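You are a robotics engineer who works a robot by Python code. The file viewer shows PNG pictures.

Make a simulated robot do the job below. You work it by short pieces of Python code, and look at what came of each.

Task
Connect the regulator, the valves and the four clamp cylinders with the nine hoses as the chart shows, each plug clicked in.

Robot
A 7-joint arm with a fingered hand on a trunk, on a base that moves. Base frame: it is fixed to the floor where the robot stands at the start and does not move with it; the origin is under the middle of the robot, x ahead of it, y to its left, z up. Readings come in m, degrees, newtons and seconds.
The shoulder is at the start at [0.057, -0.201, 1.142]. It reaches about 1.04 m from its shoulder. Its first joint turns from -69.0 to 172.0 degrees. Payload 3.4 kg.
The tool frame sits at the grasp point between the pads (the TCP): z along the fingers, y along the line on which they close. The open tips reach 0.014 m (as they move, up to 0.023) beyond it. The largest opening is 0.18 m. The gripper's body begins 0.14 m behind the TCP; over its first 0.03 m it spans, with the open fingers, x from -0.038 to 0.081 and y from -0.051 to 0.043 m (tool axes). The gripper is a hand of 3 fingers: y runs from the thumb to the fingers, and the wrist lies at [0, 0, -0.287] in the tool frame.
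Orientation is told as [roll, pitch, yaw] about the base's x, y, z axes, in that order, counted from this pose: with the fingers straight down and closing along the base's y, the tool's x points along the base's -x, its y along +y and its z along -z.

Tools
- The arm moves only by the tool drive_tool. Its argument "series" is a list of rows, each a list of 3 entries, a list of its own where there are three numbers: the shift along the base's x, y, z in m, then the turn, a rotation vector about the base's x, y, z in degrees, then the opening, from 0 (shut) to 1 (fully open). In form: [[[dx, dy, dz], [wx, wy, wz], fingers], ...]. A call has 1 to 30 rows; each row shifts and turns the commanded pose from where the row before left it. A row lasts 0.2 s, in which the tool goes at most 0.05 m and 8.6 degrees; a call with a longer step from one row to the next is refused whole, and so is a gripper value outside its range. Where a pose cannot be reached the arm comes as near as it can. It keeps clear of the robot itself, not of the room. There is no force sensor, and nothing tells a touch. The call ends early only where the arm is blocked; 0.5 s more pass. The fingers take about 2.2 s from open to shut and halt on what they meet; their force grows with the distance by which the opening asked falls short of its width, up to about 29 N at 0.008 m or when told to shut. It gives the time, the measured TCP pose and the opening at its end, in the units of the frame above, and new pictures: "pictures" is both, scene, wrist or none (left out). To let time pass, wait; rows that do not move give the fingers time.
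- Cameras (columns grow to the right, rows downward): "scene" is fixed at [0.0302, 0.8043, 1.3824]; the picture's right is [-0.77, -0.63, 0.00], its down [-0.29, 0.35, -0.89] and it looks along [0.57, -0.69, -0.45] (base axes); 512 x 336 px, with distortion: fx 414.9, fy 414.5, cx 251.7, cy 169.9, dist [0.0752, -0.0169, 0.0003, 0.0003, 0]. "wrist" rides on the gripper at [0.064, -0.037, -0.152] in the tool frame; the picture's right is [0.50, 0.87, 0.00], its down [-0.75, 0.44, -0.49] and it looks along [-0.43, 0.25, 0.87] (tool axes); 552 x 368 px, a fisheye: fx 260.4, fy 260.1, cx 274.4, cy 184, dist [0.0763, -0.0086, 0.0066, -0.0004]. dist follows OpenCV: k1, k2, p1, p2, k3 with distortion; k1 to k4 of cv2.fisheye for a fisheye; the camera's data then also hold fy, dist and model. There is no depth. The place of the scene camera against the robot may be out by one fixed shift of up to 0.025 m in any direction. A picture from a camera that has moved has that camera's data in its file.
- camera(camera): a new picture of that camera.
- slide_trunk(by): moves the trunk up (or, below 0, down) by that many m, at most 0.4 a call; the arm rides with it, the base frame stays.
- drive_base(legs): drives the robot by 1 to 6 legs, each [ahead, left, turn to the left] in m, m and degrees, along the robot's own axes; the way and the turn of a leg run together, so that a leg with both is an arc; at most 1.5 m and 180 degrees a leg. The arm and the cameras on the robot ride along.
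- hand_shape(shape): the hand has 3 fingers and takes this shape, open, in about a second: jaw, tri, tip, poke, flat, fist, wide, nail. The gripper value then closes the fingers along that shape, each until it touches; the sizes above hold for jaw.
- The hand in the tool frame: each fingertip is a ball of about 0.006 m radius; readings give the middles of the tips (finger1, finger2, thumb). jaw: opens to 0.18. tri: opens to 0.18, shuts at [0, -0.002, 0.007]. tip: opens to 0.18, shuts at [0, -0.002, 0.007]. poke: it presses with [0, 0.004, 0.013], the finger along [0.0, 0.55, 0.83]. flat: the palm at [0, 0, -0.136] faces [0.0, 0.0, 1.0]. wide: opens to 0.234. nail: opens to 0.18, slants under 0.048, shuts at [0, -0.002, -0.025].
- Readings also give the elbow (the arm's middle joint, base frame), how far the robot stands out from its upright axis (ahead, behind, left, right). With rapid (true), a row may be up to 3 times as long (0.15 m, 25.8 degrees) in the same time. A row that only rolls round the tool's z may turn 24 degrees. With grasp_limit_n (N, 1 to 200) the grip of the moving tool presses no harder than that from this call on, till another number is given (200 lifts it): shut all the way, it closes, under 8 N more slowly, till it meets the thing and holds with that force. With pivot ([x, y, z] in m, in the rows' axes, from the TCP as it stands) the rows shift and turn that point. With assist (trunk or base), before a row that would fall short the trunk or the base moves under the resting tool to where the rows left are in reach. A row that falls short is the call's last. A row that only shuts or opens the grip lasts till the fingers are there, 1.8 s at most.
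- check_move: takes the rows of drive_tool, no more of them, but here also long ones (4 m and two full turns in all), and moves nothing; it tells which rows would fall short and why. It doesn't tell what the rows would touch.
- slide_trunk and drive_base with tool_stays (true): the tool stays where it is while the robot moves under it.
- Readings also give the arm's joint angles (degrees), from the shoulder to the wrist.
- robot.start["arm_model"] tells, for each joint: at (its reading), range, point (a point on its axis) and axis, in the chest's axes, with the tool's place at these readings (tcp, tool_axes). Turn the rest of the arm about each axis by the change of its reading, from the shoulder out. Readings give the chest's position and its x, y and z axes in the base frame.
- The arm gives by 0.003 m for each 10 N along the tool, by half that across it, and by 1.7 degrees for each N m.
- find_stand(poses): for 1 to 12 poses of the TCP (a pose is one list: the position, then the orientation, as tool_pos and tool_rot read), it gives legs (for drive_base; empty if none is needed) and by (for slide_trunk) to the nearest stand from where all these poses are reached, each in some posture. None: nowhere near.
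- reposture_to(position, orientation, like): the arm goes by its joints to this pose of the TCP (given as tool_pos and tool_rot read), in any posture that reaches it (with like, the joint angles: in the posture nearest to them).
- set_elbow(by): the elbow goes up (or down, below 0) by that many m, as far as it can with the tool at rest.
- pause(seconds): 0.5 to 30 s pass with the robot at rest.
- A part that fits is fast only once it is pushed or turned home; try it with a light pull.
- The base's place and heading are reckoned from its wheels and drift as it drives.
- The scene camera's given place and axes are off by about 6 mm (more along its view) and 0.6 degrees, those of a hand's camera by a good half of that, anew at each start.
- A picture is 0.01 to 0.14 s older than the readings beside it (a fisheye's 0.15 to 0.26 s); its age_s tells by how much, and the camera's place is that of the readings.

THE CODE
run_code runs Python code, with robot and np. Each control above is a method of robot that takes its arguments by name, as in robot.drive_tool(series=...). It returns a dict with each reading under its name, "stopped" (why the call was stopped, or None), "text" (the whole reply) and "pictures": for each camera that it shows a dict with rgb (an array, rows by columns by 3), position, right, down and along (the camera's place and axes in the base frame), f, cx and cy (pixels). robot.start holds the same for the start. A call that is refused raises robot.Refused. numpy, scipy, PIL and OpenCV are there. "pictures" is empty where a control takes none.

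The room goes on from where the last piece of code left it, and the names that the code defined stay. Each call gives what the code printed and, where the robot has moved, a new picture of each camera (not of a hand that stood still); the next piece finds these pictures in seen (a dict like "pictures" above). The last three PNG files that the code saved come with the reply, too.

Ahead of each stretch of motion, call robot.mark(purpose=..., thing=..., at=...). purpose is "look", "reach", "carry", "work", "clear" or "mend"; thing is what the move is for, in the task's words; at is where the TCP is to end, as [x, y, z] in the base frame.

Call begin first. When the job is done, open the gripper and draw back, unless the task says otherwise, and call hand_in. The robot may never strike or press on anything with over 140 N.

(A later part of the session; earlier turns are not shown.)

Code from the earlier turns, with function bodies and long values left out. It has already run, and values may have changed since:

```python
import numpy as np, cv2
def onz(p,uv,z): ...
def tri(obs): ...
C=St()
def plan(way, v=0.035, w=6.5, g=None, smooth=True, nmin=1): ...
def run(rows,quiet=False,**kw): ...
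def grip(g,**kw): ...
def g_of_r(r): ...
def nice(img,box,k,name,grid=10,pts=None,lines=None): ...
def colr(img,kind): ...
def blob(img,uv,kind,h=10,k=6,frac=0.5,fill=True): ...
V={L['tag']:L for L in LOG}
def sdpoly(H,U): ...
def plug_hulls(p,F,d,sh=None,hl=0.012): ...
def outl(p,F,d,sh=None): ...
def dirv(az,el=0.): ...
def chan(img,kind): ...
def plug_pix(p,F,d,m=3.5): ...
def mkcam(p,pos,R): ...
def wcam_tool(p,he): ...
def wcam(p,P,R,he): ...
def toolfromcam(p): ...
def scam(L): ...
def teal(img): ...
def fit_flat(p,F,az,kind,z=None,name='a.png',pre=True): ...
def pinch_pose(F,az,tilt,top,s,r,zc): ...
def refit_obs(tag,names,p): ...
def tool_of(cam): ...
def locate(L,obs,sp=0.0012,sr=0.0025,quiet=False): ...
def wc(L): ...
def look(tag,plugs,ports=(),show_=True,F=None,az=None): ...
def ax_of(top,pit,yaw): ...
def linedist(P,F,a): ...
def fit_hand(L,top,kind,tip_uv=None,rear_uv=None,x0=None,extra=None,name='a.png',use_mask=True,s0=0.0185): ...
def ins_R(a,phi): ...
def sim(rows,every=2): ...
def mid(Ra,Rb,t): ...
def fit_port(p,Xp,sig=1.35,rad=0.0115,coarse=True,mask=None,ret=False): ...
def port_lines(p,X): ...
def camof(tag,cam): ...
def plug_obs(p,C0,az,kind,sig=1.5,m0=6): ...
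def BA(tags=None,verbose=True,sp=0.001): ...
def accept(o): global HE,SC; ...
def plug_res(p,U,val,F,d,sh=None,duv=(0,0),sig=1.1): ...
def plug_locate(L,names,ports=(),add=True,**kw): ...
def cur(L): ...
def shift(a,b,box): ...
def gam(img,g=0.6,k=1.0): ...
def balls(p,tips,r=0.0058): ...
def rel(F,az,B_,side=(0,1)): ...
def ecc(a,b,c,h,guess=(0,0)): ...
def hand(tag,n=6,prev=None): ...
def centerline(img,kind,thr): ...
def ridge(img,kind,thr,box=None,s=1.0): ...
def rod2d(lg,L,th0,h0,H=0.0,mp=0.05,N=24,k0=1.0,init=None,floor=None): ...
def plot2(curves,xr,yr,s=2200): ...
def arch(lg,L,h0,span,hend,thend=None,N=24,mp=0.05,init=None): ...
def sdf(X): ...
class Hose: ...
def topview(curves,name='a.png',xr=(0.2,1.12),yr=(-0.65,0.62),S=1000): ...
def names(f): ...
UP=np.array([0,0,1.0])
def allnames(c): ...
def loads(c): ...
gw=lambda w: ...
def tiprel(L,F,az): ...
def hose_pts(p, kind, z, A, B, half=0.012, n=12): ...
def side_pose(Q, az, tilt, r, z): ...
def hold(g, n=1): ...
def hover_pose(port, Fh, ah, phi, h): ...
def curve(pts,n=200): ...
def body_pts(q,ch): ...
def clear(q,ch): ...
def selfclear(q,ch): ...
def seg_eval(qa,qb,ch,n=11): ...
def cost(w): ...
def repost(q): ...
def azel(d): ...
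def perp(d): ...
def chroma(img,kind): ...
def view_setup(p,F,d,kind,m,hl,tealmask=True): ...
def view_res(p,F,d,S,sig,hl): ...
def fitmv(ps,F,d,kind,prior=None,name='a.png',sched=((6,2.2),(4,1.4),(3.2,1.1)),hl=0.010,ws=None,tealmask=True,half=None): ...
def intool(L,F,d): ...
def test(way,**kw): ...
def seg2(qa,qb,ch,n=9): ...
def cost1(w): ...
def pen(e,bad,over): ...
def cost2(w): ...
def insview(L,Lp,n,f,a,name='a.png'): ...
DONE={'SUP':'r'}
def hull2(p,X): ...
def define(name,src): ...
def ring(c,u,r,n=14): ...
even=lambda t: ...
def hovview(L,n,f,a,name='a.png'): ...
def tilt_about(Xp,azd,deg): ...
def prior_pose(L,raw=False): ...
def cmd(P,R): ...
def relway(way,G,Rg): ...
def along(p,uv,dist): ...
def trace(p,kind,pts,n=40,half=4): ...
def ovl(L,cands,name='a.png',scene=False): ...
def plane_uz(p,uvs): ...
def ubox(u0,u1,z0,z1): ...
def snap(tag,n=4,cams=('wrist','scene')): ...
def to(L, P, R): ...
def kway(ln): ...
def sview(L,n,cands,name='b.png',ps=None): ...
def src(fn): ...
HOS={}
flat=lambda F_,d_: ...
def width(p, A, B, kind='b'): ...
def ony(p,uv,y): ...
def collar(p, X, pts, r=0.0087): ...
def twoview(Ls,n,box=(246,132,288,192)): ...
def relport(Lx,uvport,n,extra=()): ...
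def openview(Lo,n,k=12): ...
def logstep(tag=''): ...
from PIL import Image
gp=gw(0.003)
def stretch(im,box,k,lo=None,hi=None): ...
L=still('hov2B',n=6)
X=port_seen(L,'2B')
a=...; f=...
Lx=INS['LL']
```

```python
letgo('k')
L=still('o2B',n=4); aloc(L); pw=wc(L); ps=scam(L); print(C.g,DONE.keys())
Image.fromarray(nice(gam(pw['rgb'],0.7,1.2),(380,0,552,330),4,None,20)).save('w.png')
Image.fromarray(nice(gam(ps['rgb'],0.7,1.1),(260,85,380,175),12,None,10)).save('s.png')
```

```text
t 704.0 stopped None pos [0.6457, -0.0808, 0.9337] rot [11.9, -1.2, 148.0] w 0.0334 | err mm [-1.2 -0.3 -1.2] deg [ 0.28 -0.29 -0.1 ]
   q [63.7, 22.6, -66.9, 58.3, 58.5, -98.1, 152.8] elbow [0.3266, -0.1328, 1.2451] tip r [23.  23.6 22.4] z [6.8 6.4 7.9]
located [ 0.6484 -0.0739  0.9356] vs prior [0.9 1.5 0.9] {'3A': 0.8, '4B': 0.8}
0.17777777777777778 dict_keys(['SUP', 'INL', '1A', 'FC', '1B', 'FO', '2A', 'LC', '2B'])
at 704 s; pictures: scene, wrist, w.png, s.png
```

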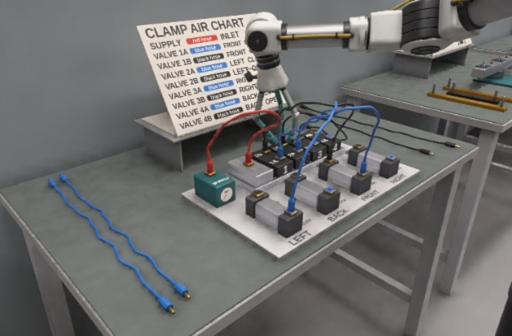

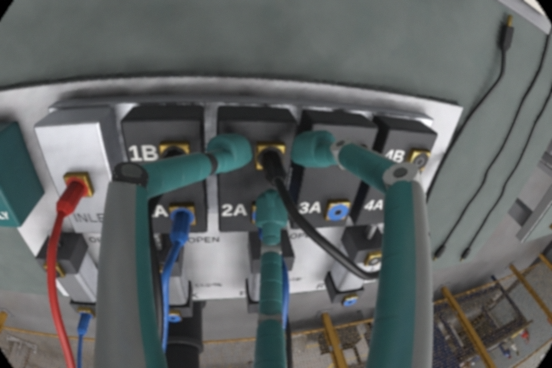

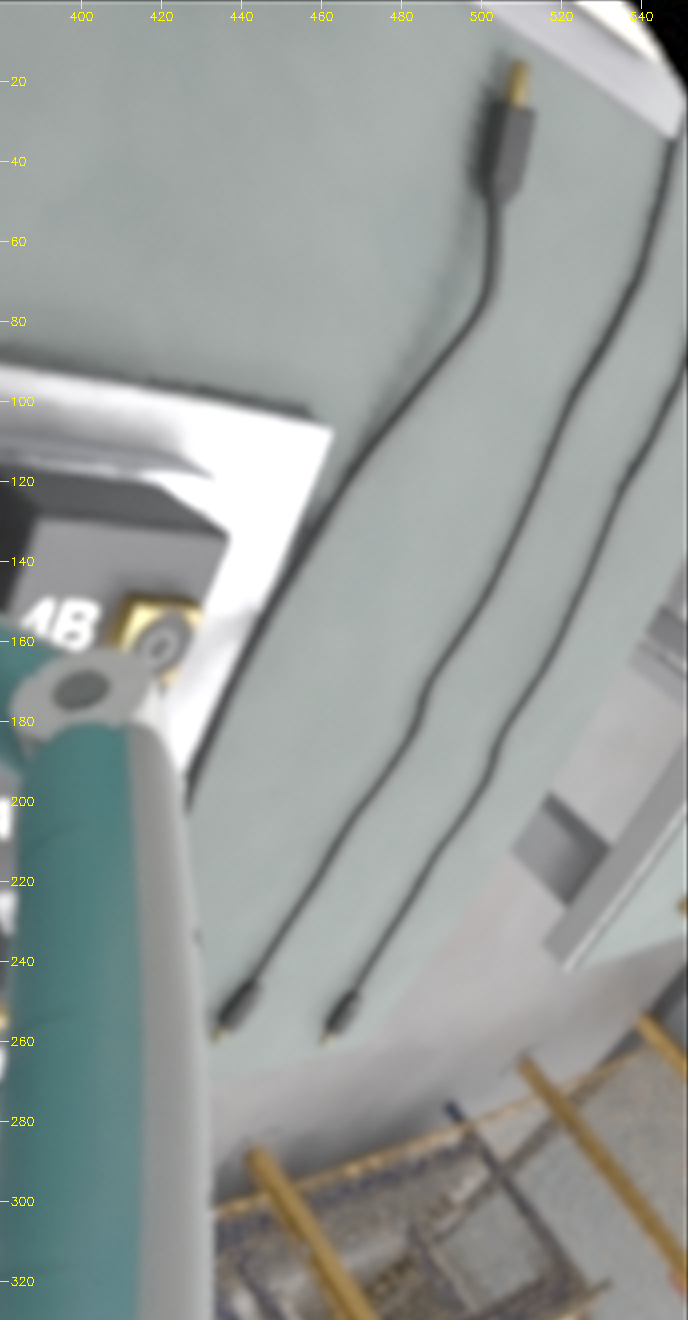

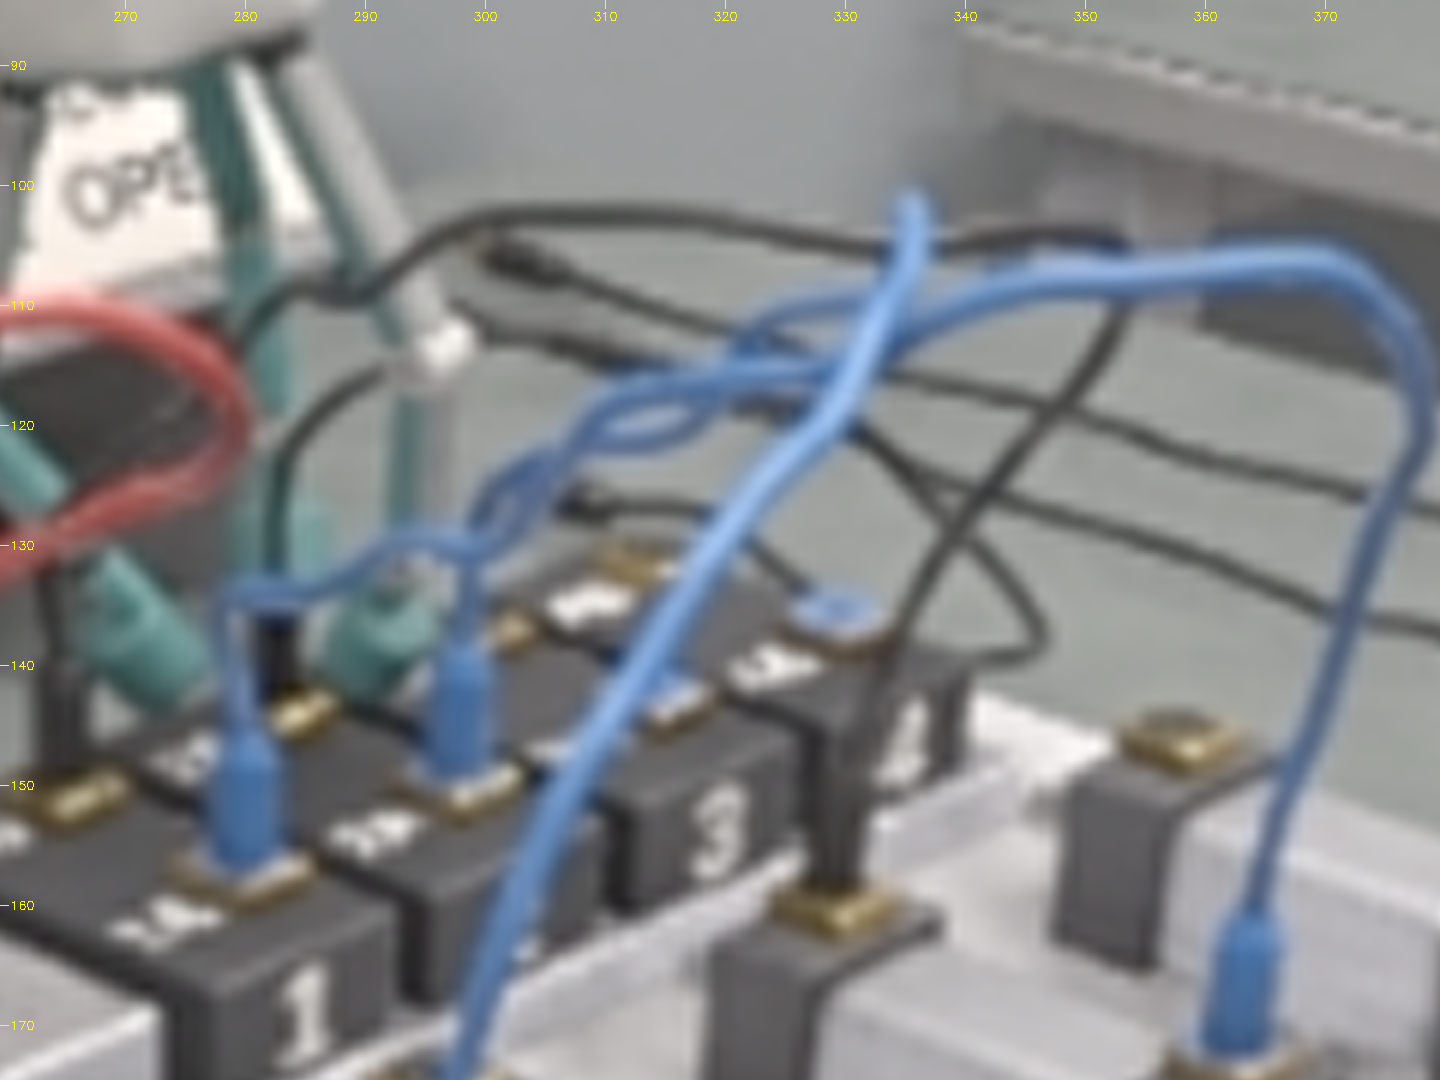

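```python
for uv,z in (((509,27),0.8516),((503.5,50),0.853),((502,75),0.85),((502,75),0.865),((465,122),0.848),((440,168),0.848),((428,200),0.85)): print(uv,onz(pw,uv,z)[0].round(4))
Bs=[(305,127),(311,127),(318,127),(322,129.5),(327,134),(334,138),(340,139.3),(345,139)]
print(match3(pw,[(503.5,50),(503,62),(502,73),(494,86),(480,103),(465,122)],ps,Bs).round(4))
A2=[(283,187),(295,213),(315,240),(340,262),(362,275),(376,275)]; B2=[(282.5,135),(282.7,126),(285,120),(291,115.5),(298,113),(304,112.5),(312,114.5),(322,118),(331,121),(337,127),(343,132),(346.5,137.5),(344,139.3)]
print(match3(pw,A2,ps,B2).round(4))
```

```text
(509, 27) [ 0.7629 -0.3723  0.8516]
(503.5, 50) [ 0.7344 -0.3699  0.853 ]
(502, 75) [ 0.703 -0.385  0.85 ]
(502, 75) [ 0.7058 -0.3631  0.865 ]
(465, 122) [ 0.6358 -0.3405  0.848 ]
(440, 168) [ 0.5668 -0.3223  0.848 ]
(428, 200) [ 0.5112 -0.3209  0.85  ]
[[ 0.734  -0.3822  0.8443  0.0108]
 [ 0.7193 -0.3827  0.8477  0.0194]
 [ 0.7032 -0.4038  0.8362  0.0047]
 [ 0.6735 -0.4521  0.795   0.0188]
 [ 0.6629 -0.3576  0.8488  0.0051]
 [ 0.6571 -0.2846  0.8928  0.0397]]
[[ 0.6459 -0.0798  0.949   0.0312]
 [ 0.6436 -0.0823  0.9714  0.0695]
 [ 0.6342 -0.0908  0.9856  0.0244]
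 [ 0.621  -0.1046  0.9945  0.0597]
 [ 0.4987 -0.1725  0.9361  0.0346]
 [ 0.5257 -0.1737  0.9553  0.0127]]
at 704 s; pictures: none, as the robot has not moved
```

```python
HOS['B']=np.array([[0.646,-0.078,0.93],[0.646,-0.08,0.97],[0.634,-0.091,0.988],[0.62,-0.105,0.996],[0.58,-0.16,0.985],[0.54,-0.21,0.95],[0.51,-0.27,0.885],[0.52,-0.315,0.852],[0.567,-0.322,0.848],[0.636,-0.3405,0.848],[0.705,-0.372,0.857],[0.734,-0.371,0.853],[0.763,-0.373,0.852]])
P0,R0_=cur(L); g=C.g
for Pq,ln in (((0.665,-0.354),0),((0.665,-0.354),5),((0.665,-0.354),9),((0.69,-0.365),12),((0.645,-0.345),3)):
    W=[(P0+[0.012,0.008,0.05],R0_),((0.68,-0.08,1.035),thR(70,-20,3)),((0.68,-0.2,1.03),thR(120,-20,8)),((Pq[0],Pq[1]+0.02,0.95),thR(175,-25,ln)),((Pq[0],Pq[1],0.895),thR(186,-25,ln)),((Pq[0],Pq[1],0.853),thR(186,-25,ln))]
    wy=[cmd(np.array(P),R)+(g,) for P,R in W]
    print(Pq,ln,robot.check_move(series=longrows(wy))['text'][:260].replace('\n',' '))
```

```text
(0.665, -0.354) 0 would fall short: row 4, 5, 6 (row 4: the arm is stretched; short by 0.013 m and 4.0 degrees; the last pose is in reach with the trunk moved by -0.15 m; with assist the robot looks for a place from which the rows are in reach) fingertips at the last pose, as n
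(0.665, -0.354) 5 would fall short: row 5, 6 (row 5: the arm is stretched; short by 0.019 m and 3.0 degrees; the last pose is in reach with the trunk moved by -0.1 m; with assist the robot looks for a place from which the rows are in reach) fingertips at the last pose, as now b
(0.665, -0.354) 9 would fall short: row 6 (row 6: the arm is stretched; short by 0.01 m and 0.0 degrees; the last pose is in reach with the trunk moved by -0.05 m; with assist the robot looks for a place from which the rows are in reach) fingertips at the last pose, as now bent
(0.69, -0.365) 12 would fall short: row 5, 6 (row 5: the arm is stretched; short by 0.008 m and 1.0 degrees; the last pose is in reach with the trunk moved by -0.05 m; with assist the robot looks for a place from which the rows are in reach) fingertips at the last pose, as now 
(0.645, -0.345) 3 would fall short: row 6 (row 6: the arm is stretched; short by 0.03 m and 0.0 degrees; the last pose is in reach with the trunk moved by -0.05 m; with assist the robot looks for a place from which the rows are in reach) fingertips at the last pose, as now bent
at 704 s; pictures: scene, wrist
```

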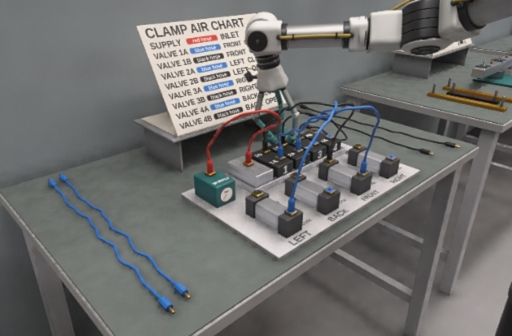

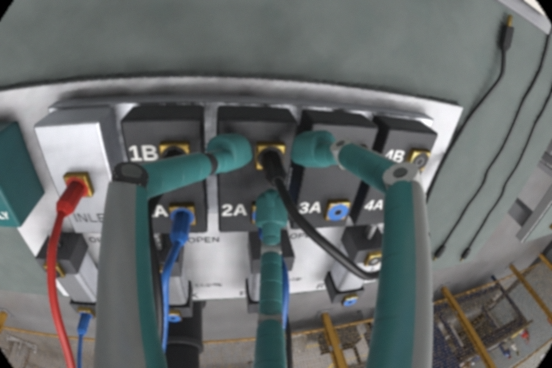

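```python
g=g_of_r(0.018)
W=[(P0+[0.012,0.008,0.05],R0_),((0.68,-0.078,1.035),thR(72,-20,4)),((0.68,-0.21,1.03),thR(128,-20,9)),((0.678,-0.357,1.0),thR(186,-25,10))]
wy=[cmd(np.array(P),R)+(gg,) for (P,R),gg in zip(W,(C.g,C.g,g,g))]
rows=prep(wy,box=2,v=0.04)
if ok(rows)[0]:
    robot.mark(purpose='reach',thing='free end of the black hose from VALVE 2B',at=(wy[-1][0]-UP*0.1).round(3).tolist())
    run(rows,grasp_limit_n=14)
    ride(robot.slide_trunk(by=-0.10))
    L=still('k1b'); aloc(L); pw=wc(L); ps=scam2(L); print(cur(L)[0])
    Image.fromarray(cv2.resize(np.clip(pw['rgb'],0,255).astype(np.uint8),None,fx=3,fy=3,interpolation=cv2.INTER_CUBIC)).save('w.png')
    Image.fromarray(nice(gam(ps['rgb'],0.7,1.1),(260,85,380,175),12,None,10)).save('s.png')
```

```text
20 every row is in reach
fingertips at the last pose, as now bent (base frame): [[0.686, -0.342, 0.99], [0.691, -0.382, 0.994], [0.655, -0.366, 0.987]]
hose  [  2   5   6  11  23  33  37  46  51  54  59  67  74  82  92 107 123 139 134 129 128]
solid [ 12  21  47  76 100 101  99  97  94  92  90  88  86  82  78  74  74  78  83  89  91]
body  [ 60  66  85 110 132 148 148 147 147 149 153 158 162 166 169 168 167 168 171 177 179]
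t 709.2 stopped None pos [0.6751, -0.3623, 0.9987] rot [8.4, -5.1, -84.6] w 0.0231 | err mm [-2.5 -0.3 -0.1] deg [ 0.01  0.2  -0.32]
   q [71.1, 46.4, -71.2, 53.2, 71.5, -77.3, -0.1] elbow [0.267, -0.2679, 1.3118] tip r [17.8 18.4 18. ] z [6.7 8.2 7.1]
t 711.3 stopped None pos [0.676, -0.3622, 0.8979] rot [8.0, -4.9, -84.5] w 0.0231 | err mm [-2.5 -0.3 -0.1] deg [ 0.01  0.2  -0.32]
   q [60.8, 39.5, -40.5, 51.0, 49.8, -87.4, -6.8] elbow [0.2744, -0.2406, 1.1625] tip r [17.8 17.9 18. ] z [6.7 7.8 7.1]
['trunk travel left (down, up): [-0.403, 0.139]', 'robot x, y, heading: [-0.0282, 0.1936, -0.3]', 'chest position: [-0.0195, 0.1837, 1.2963]']
no ports seen
cap shift [-0.89  0.12] rms 0.13
[ 0.67595492 -0.3568968   0.89868662]
at 711 s; pictures: scene, wrist, w.png, s.png
```

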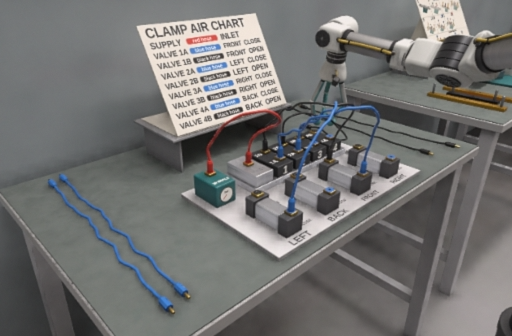

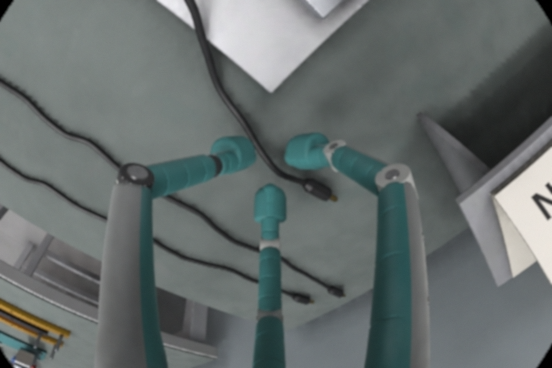

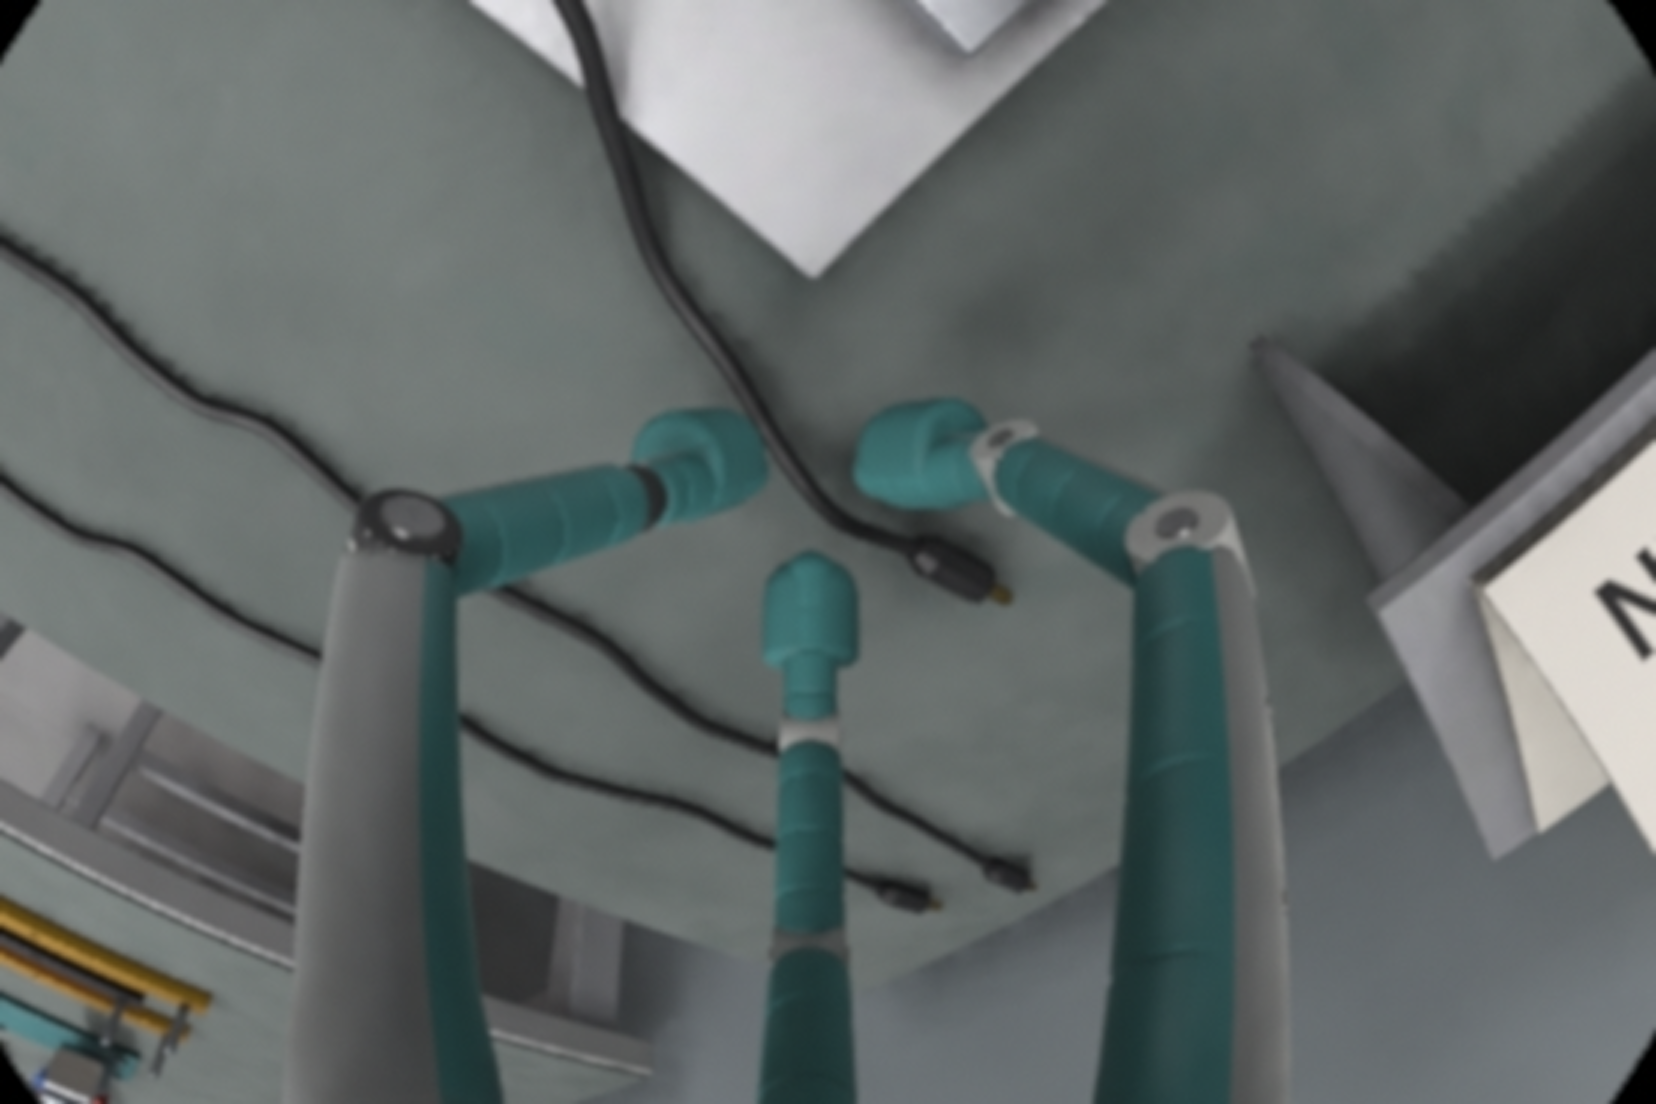

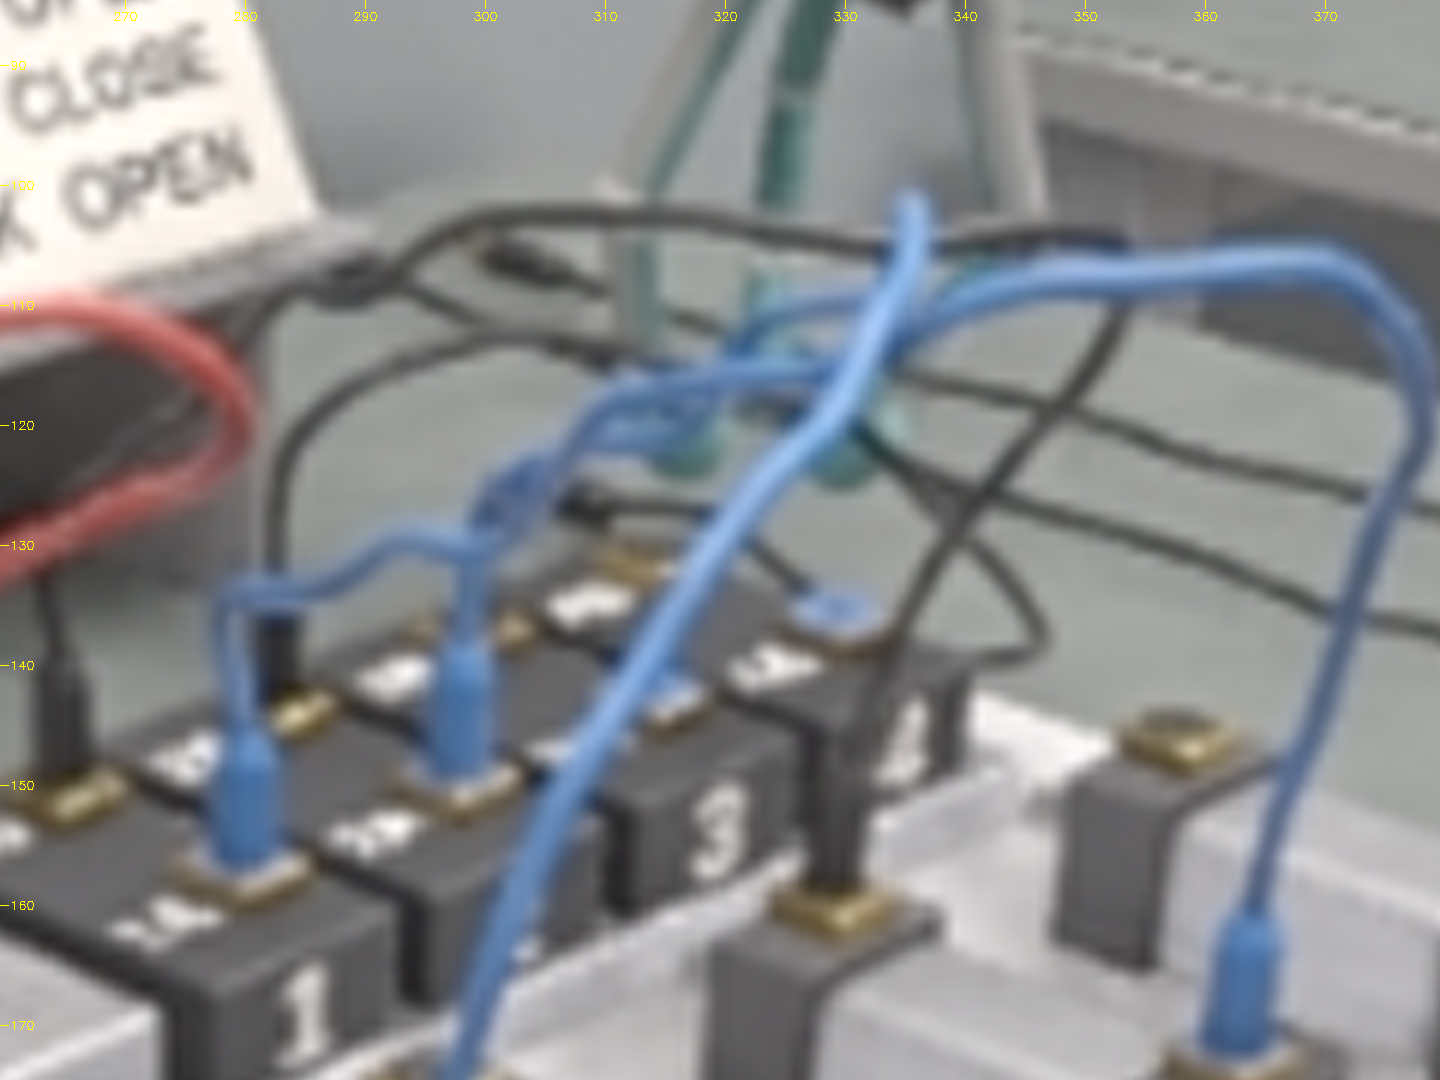

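```python
po=wc(V['o2B'])
Bo=[(503.5,50),(503,62),(502,73),(499,80),(494,86),(480,103),(465,122),(452,146),(440,168)]
A=[(303,182.5),(290,178),(278,172),(266,158),(255,141),(243,123),(222,92),(211,65)]
M=match3(pw,A,po,Bo); print(M.round(4))
print('corner',onz(pw,[271,93],0.853)[0],onz(po,[462.5,107.5],0.853)[0], tri([(pw,[271,93]),(po,[462.5,107.5])]))
print('plug rear',tri([(pw,[304,183]),(po,[503.5,50])]),'tip',tri([(pw,[336.5,199.5]),(po,[509.5,15.5])]))
```

```text
[[ 0.7296 -0.3744  0.8509  0.0428]
 [ 0.7144 -0.3752  0.8542  0.0944]
 [ 0.7012 -0.3756  0.8547  0.0963]
 [ 0.6856 -0.3711  0.8515  0.1086]
 [ 0.6699 -0.3642  0.848   0.0803]
 [ 0.6536 -0.3571  0.8448  0.1947]
 [ 0.6263 -0.3445  0.843   0.0479]
 [ 0.6087 -0.329   0.8506  0.1002]]
corner [ 0.6557883  -0.32232963  0.853     ] [ 0.65770979 -0.32118255  0.853     ] (array([ 0.65665557, -0.32300987,  0.85111653]), [array([0.2, 0.6]), array([-0.3,  0.2])])
plug rear (array([ 0.73373846, -0.3765366 ,  0.84756109]), [array([0.2, 0.8]), array([-0.5,  0.2])]) tip (array([ 0.77654589, -0.37468332,  0.84674819]), [array([0.1, 0.4]), array([-0.3,  0.1])])
at 711 s; pictures: none, as the robot has not moved
```

```python
H1_=onz(pw,[263.5,154.5],0.854)[0]; Ha=onz(pw,[255,141],0.8515)[0]; Hb=onz(pw,[272,166],0.8565)[0]; print(H1_,azel(Hb-Ha))
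Rp=thR(187,-25,10); Pp=H1_-dirv(67)*0.0025-Rp[:,2]*0.004
way=[to(L,Pp-Rp[:,2]*0.02,Rp)+(g_of_r(0.0175),),to(L,Pp,Rp)+(g_of_r(0.0175),)]
HOS['B'][8:,:]=np.array([[0.567,-0.322,0.848],onz(pw,[222,92],0.848)[0],Ha,Hb,[0.732,-0.373,0.853]])
rows=prep(way,box=2,v=0.014)
if ok(rows)[0]:
    robot.mark(purpose='reach',thing='free end of the black hose from VALVE 2B',at=way[-1][0].round(3).tolist())
    run(rows+hold(g_of_r(0.0175),1)); L1=snap('pin0',n=2,cams=('wrist',))
    run(hold(gp,4),grasp_limit_n=5); print(spiral(),((C.p-C.cp)*1e3).round(1))
    L2=snap('pin1',n=2,cams=('wrist',))
    Image.fromarray(np.hstack([nice(gam(wc(x)['rgb'],0.7,1.2),(215,100,325,225),7,None,10) for x in (L1,L2)])).save('b.png')
```

```text
[ 0.68092592 -0.36824561  0.854     ] (np.float64(-22.560528929840334), np.float64(11.071690197162548))
6 every row is in reach
fingertips at the last pose, as now bent (base frame): [[0.687, -0.359, 0.849], [0.691, -0.391, 0.852], [0.663, -0.379, 0.847]]
hose  [28 26 19 11  3  1  1]
solid [39 36 29 19  9  1 -2]
body  [110 109 108 105 102  99  98]
t 712.8 stopped None pos [0.6796, -0.3755, 0.857] rot [8.8, -5.2, -83.5] w 0.0233 | err mm [-2.2 -0.2 -0.3] deg [ 0.19 -0.12 -0.49]
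   q [60.8, 37.2, -41.7, 42.7, 49.6, -80.6, -11.7] elbow [0.2838, -0.2254, 1.1567] tip r [17.8 17.4 18. ] z [6.7 7.6 7.1]
t 714.2 stopped None pos [0.6796, -0.3758, 0.857] rot [8.7, -5.2, -83.0] w 0.0003 | err mm [-2.2 -0.5 -0.3] deg [ 0.18 -0.03 -0.  ]
   q [60.9, 37.1, -41.8, 42.4, 49.8, -80.6, -12.3] elbow [0.2827, -0.2232, 1.1554] tip r [11.6  6.8  6.6] z [9.  9.  7.5]
tips r [11.6  6.8  6.6] az off [-3.  2.  5.] [-2.2 -0.5 -0.3]
at 714 s; pictures: scene, wrist, b.png
```

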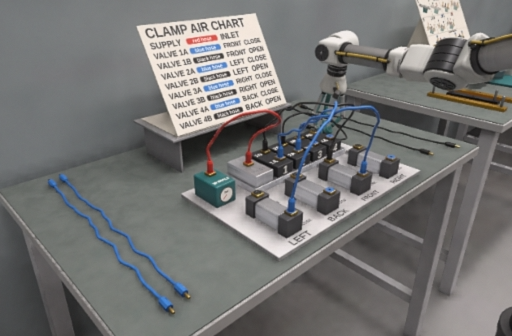

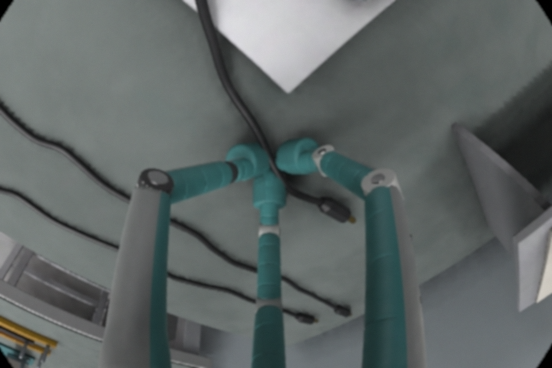

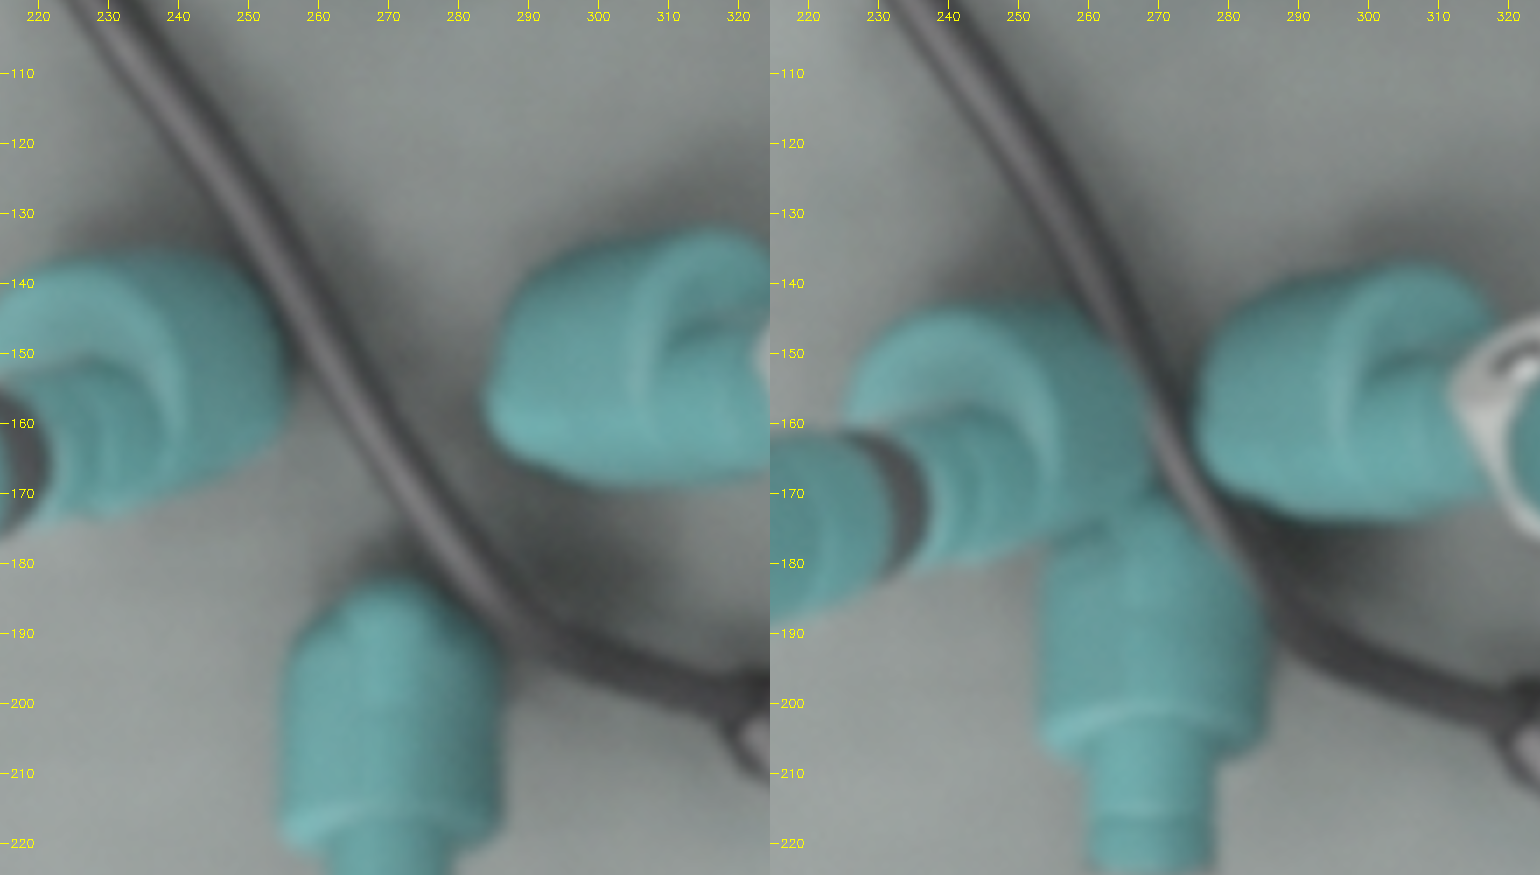

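```python
HOS.pop('B',None)
W=[((0.53,-0.35,1.01),thR(160,-25,4)),((0.39,-0.28,1.025),thR(125)),((0.305,-0.185,1.0),thR(92)),((0.28,-0.135,0.93),thR(75)),((0.268,-0.125,0.845),thR(70))]
wy=[cmd(np.array(P),R)+(gp,) for P,R in W]
robot.mark(purpose='carry',thing='free end of the black hose to the front edge',at=wy[-1][0].round(3).tolist())
run(plan([(C.cp+[-0.025,0.005,0.015],C.cR,gp)],v=0.015))
ride(robot.slide_trunk(by=0.10)); print(spiral())
rows=prep(wy,box=3,v=0.04)
L3=snap('lift',n=1)
Image.fromarray(cv2.resize(np.clip(wc(L3)['rgb'],0,255).astype(np.uint8),None,fx=2,fy=2,interpolation=cv2.INTER_CUBIC)).save('w.png')
```

```text
t 716.3 stopped None pos [0.6551, -0.3693, 0.8703] rot [8.7, -5.2, -83.0] w 0.0003 | err mm [-1.7  1.  -2. ] deg [ 0.18 -0.03 -0.  ]
   q [54.6, 42.4, -38.1, 57.2, 50.1, -85.7, -6.6] elbow [0.2488, -0.2539, 1.1433] tip r [10.5  6.4  6.6] z [7.6 7.9 7.5]
t 718.2 stopped None pos [0.6545, -0.3706, 0.9707] rot [8.7, -5.1, -83.0] w 0.0003 | err mm [-1.7  1.  -2. ] deg [ 0.18 -0.03 -0.  ]
   q [51.7, 35.7, -23.7, 53.3, 37.5, -89.3, -12.9] elbow [0.2605, -0.2271, 1.224] tip r [10.5  6.4  6.6] z [7.6 7.9 7.5]
['trunk travel left (down, up): [-0.503, 0.039]', 'robot x, y, heading: [-0.0283, 0.1936, -0.3]', 'chest position: [-0.0235, 0.183, 1.3979]']
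tips r [10.5  6.4  6.6] az off [4. 5. 5.]
19 every row is in reach
fingertips at the last pose, as now bent (base frame): [[0.272, -0.139, 0.835], [0.259, -0.13, 0.835], [0.268, -0.123, 0.835]]
hose  [253 252 250 248 248 244 236 224 213 192 169 146 127 108  90  80  82  89  93  95]
solid [105 110 120 129 139 146 137 131 127 119 110  99  94  88  81  69  49  27  17  14]
body  [230 229 226 225 227 225 219 211 204 197 183 167 151 129 104  79  58  46  41  40]
at 718 s; pictures: scene, wrist, w.png
```

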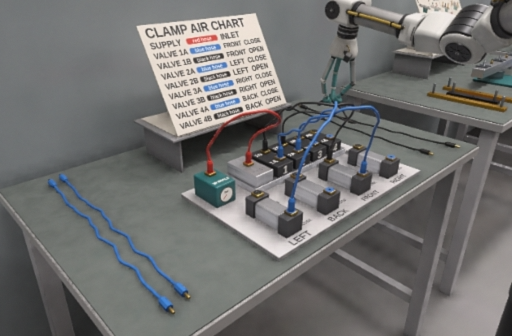

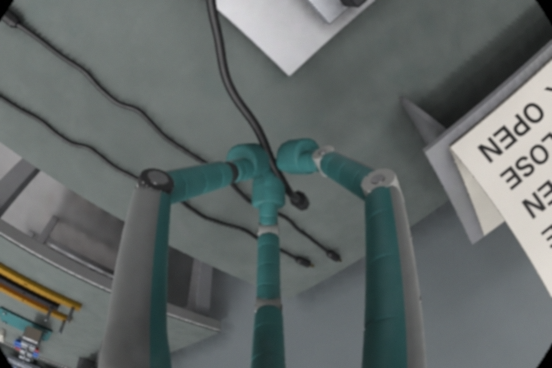

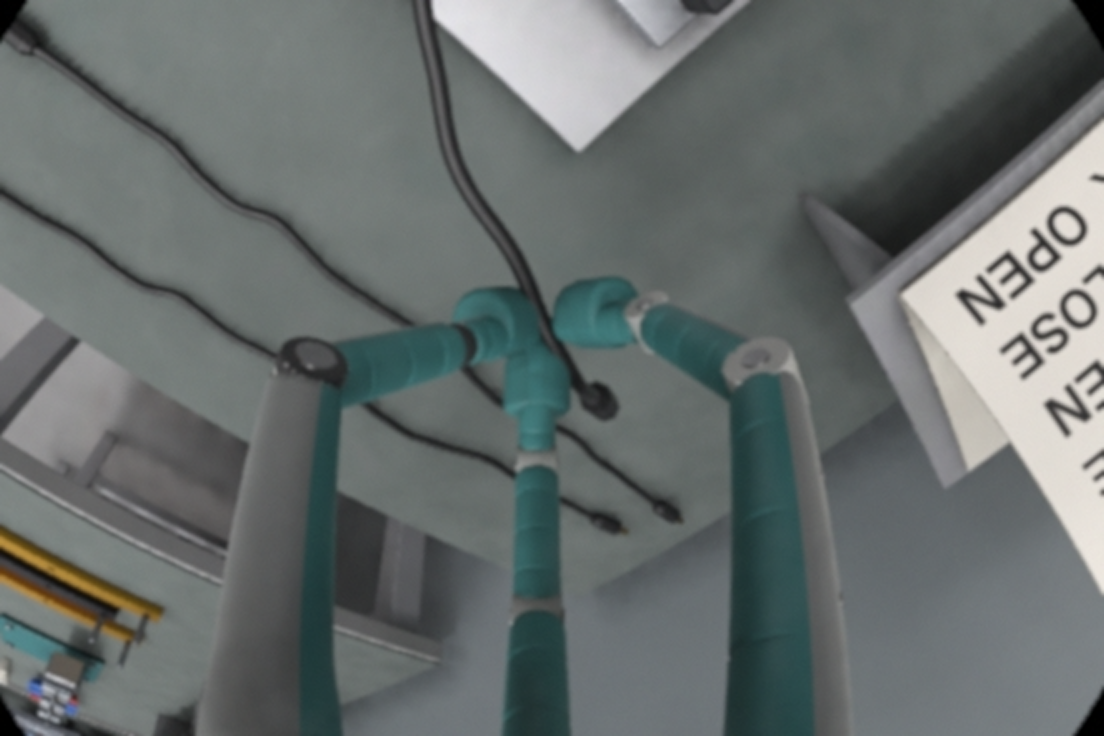

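```python
run(rows); print(spiral())
L3=snap('laid',n=2)
Image.fromarray(cv2.resize(np.clip(wc(L3)['rgb'],0,255).astype(np.uint8),None,fx=3,fy=3,interpolation=cv2.INTER_CUBIC)).save('w.png')
Image.fromarray(nice(gam(scam(L3)['rgb'],0.8,1.1),(260,80,492,260),6,None,20)).save('s.png')
```

```text
t 723.5 stopped None pos [0.2669, -0.1297, 0.8431] rot [-0.1, 0.0, 159.9] w 0.0003 | err mm [-0.3  1.  -0.7] deg [ 0.09 -0.03 -0.19]
   q [-18.0, 46.3, -16.0, 132.3, 35.0, -94.8, 149.0] elbow [-0.0651, -0.2836, 1.131] tip r [11.1  6.4  6.6] z [8.3 7.9 7.5]
tips r [11.1  6.4  6.6] az off [-6.  5.  5.]
at 724 s; pictures: scene, wrist, w.png, s.png
```

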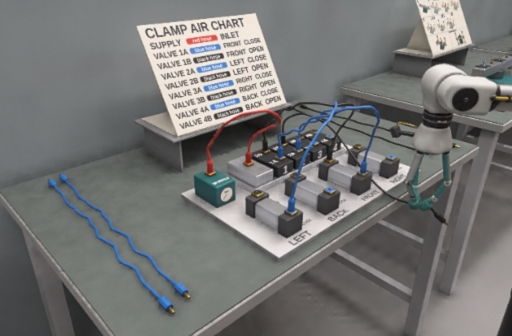

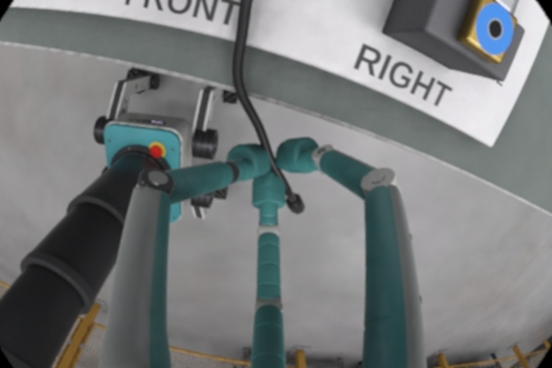

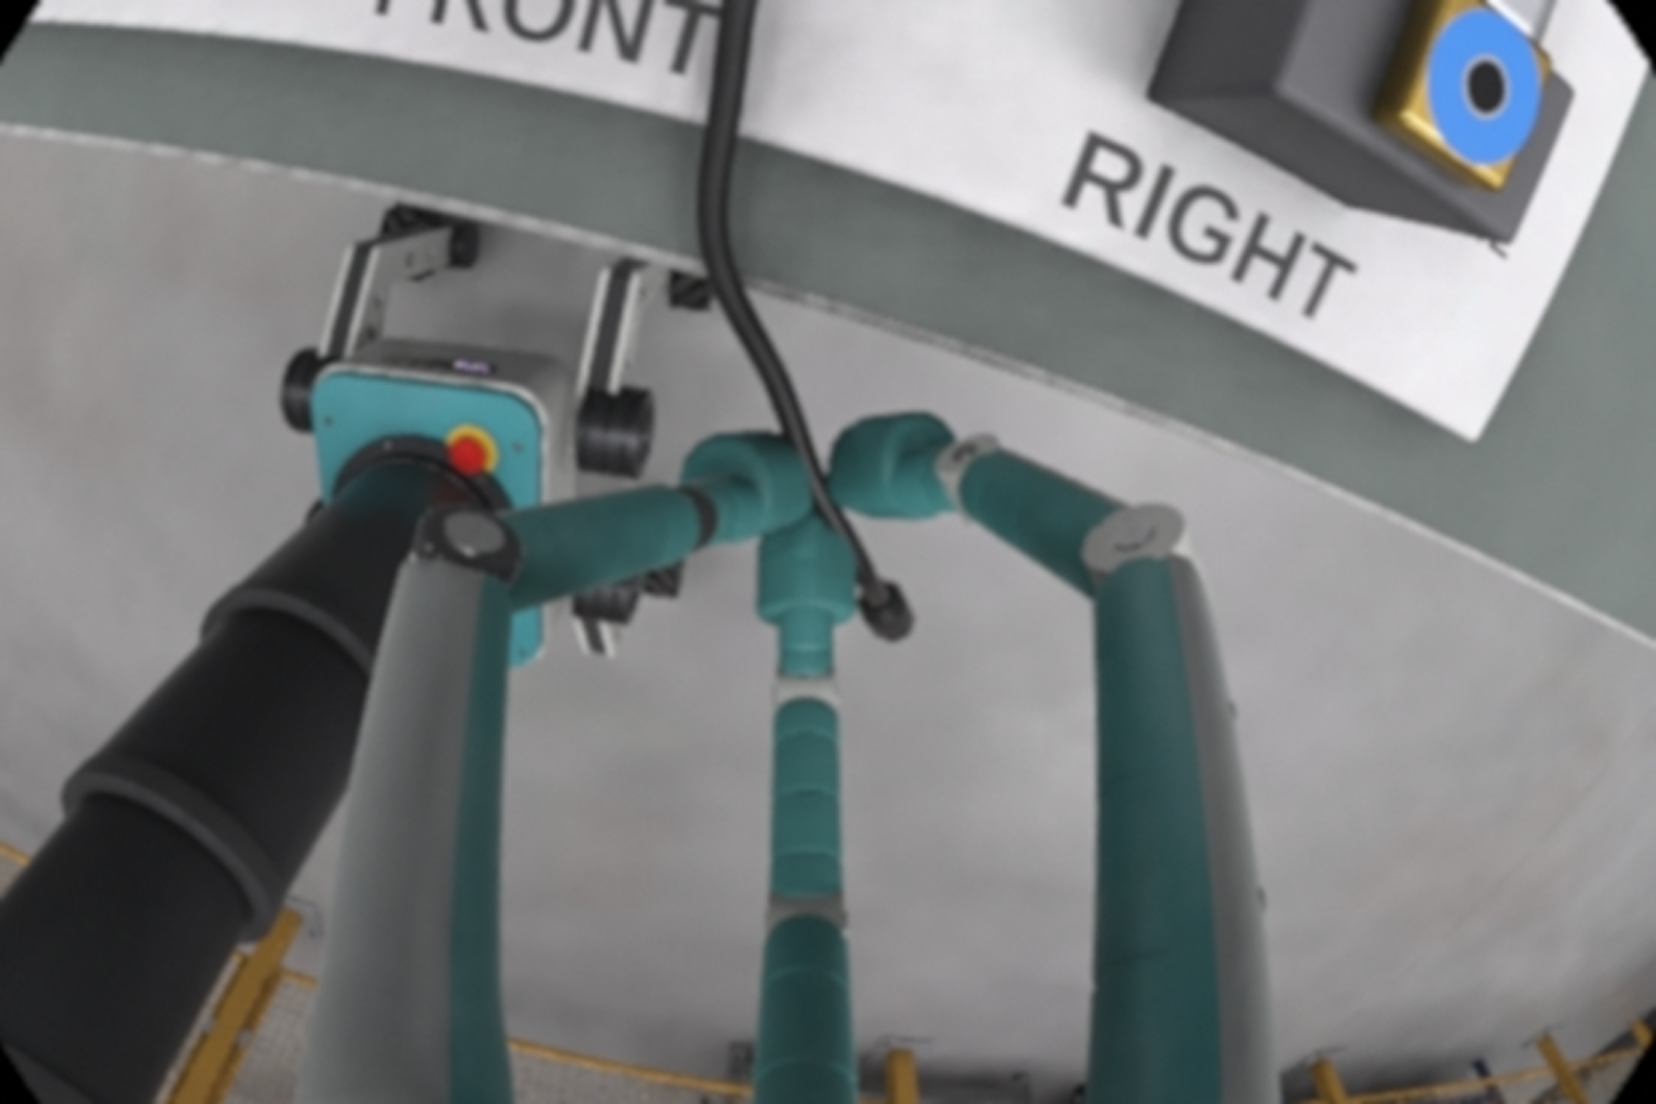

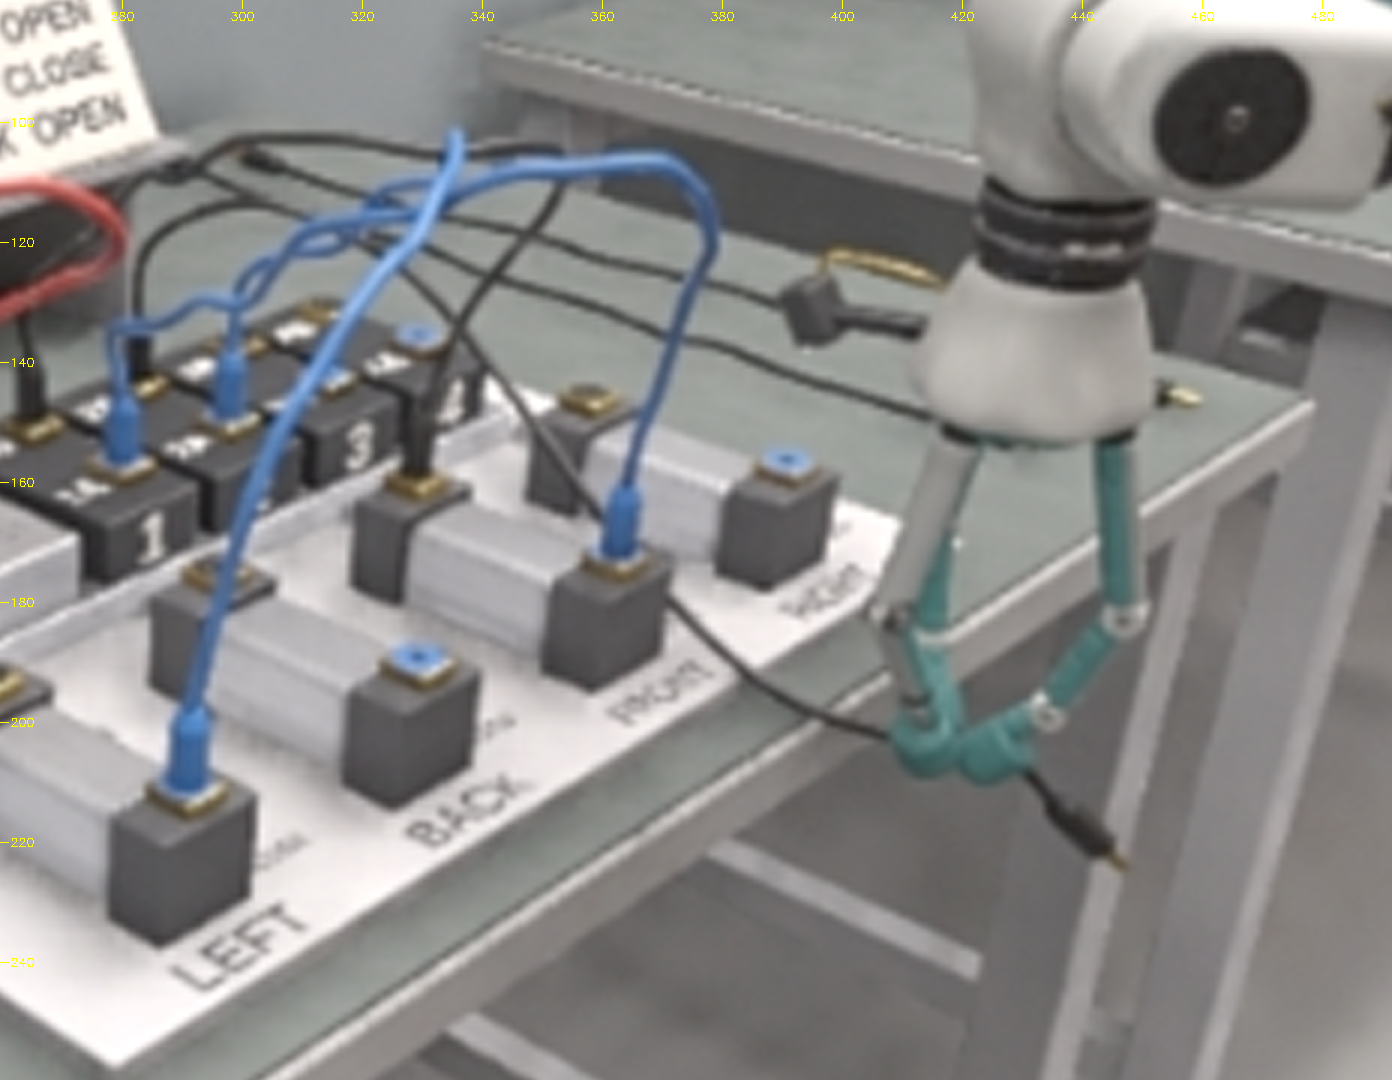

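```python
print(C.cp, C.g)
g=g_of_r(0.024)
robot.mark(purpose='reach',thing='second plug of the black hose',at=[0.235,-0.13,0.855])
run(hold(g,3),grasp_limit_n=14)
wy=[cmd(np.array(P),R)+(g,) for P,R in [((0.245,-0.128,0.856),thR(88)),((0.232,-0.128,0.852),thR(172))]]
rows=prep(wy,box=2,v=0.02,w=8.5)
run(rows)
L=settle('k1h2'); pw=wc(L); ps=scam2(L)
Image.fromarray(nice(gam(pw['rgb'],0.7,1.2),(200,60,400,260),6,None,10)).save('w.png')
Image.fromarray(nice(gam(ps['rgb'],0.7,1.2),(370,160,482,270),10,None,10)).save('s.png')
```

```text
[ 0.26722778 -0.13065731  0.84379951] 0.016666666666666666
t 724.9 stopped None pos [0.2671, -0.1294, 0.8431] rot [0.0, 0.0, 159.9] w 0.0354 | err mm [-0.1  1.3 -0.7] deg [ 0.   -0.   -0.19]
   q [-17.9, 46.3, -16.1, 132.3, 35.0, -94.9, 149.0] elbow [-0.0627, -0.2811, 1.1298] tip r [23.4 24.3 24.3] z [6.5 6.5 7.9]
15 every row is in reach
fingertips at the last pose, as now bent (base frame): [[0.244, -0.114, 0.843], [0.238, -0.155, 0.843], [0.205, -0.129, 0.842]]
hose  [ 93  96 107 120 119 113 106 101  97  95  95  96 100 105 110 111]
solid [ 5  7 13 20 23 23 23 23 25 26 29 32 36 41 45 46]
body  [ 40  40  41  46  49  51  56  62  70  80  90 101 107 108 108 109]
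t 728.6 stopped None pos [0.23, -0.1349, 0.849] rot [0.0, 0.0, -98.1] w 0.0354 | err mm [-1.2 -1.2 -1.8] deg [ 0.    0.   -0.19]
   q [-16.4, 70.8, -32.6, 138.1, 38.7, -75.7, 65.9] elbow [-0.0254, -0.3687, 1.2516] tip r [24.4 24.3 24.3] z [7.  6.5 7.9]
settle 1 0.02
cap shift [-1.57 -0.84] rms 0.21
at 731 s; pictures: scene, wrist, w.png, s.png
```

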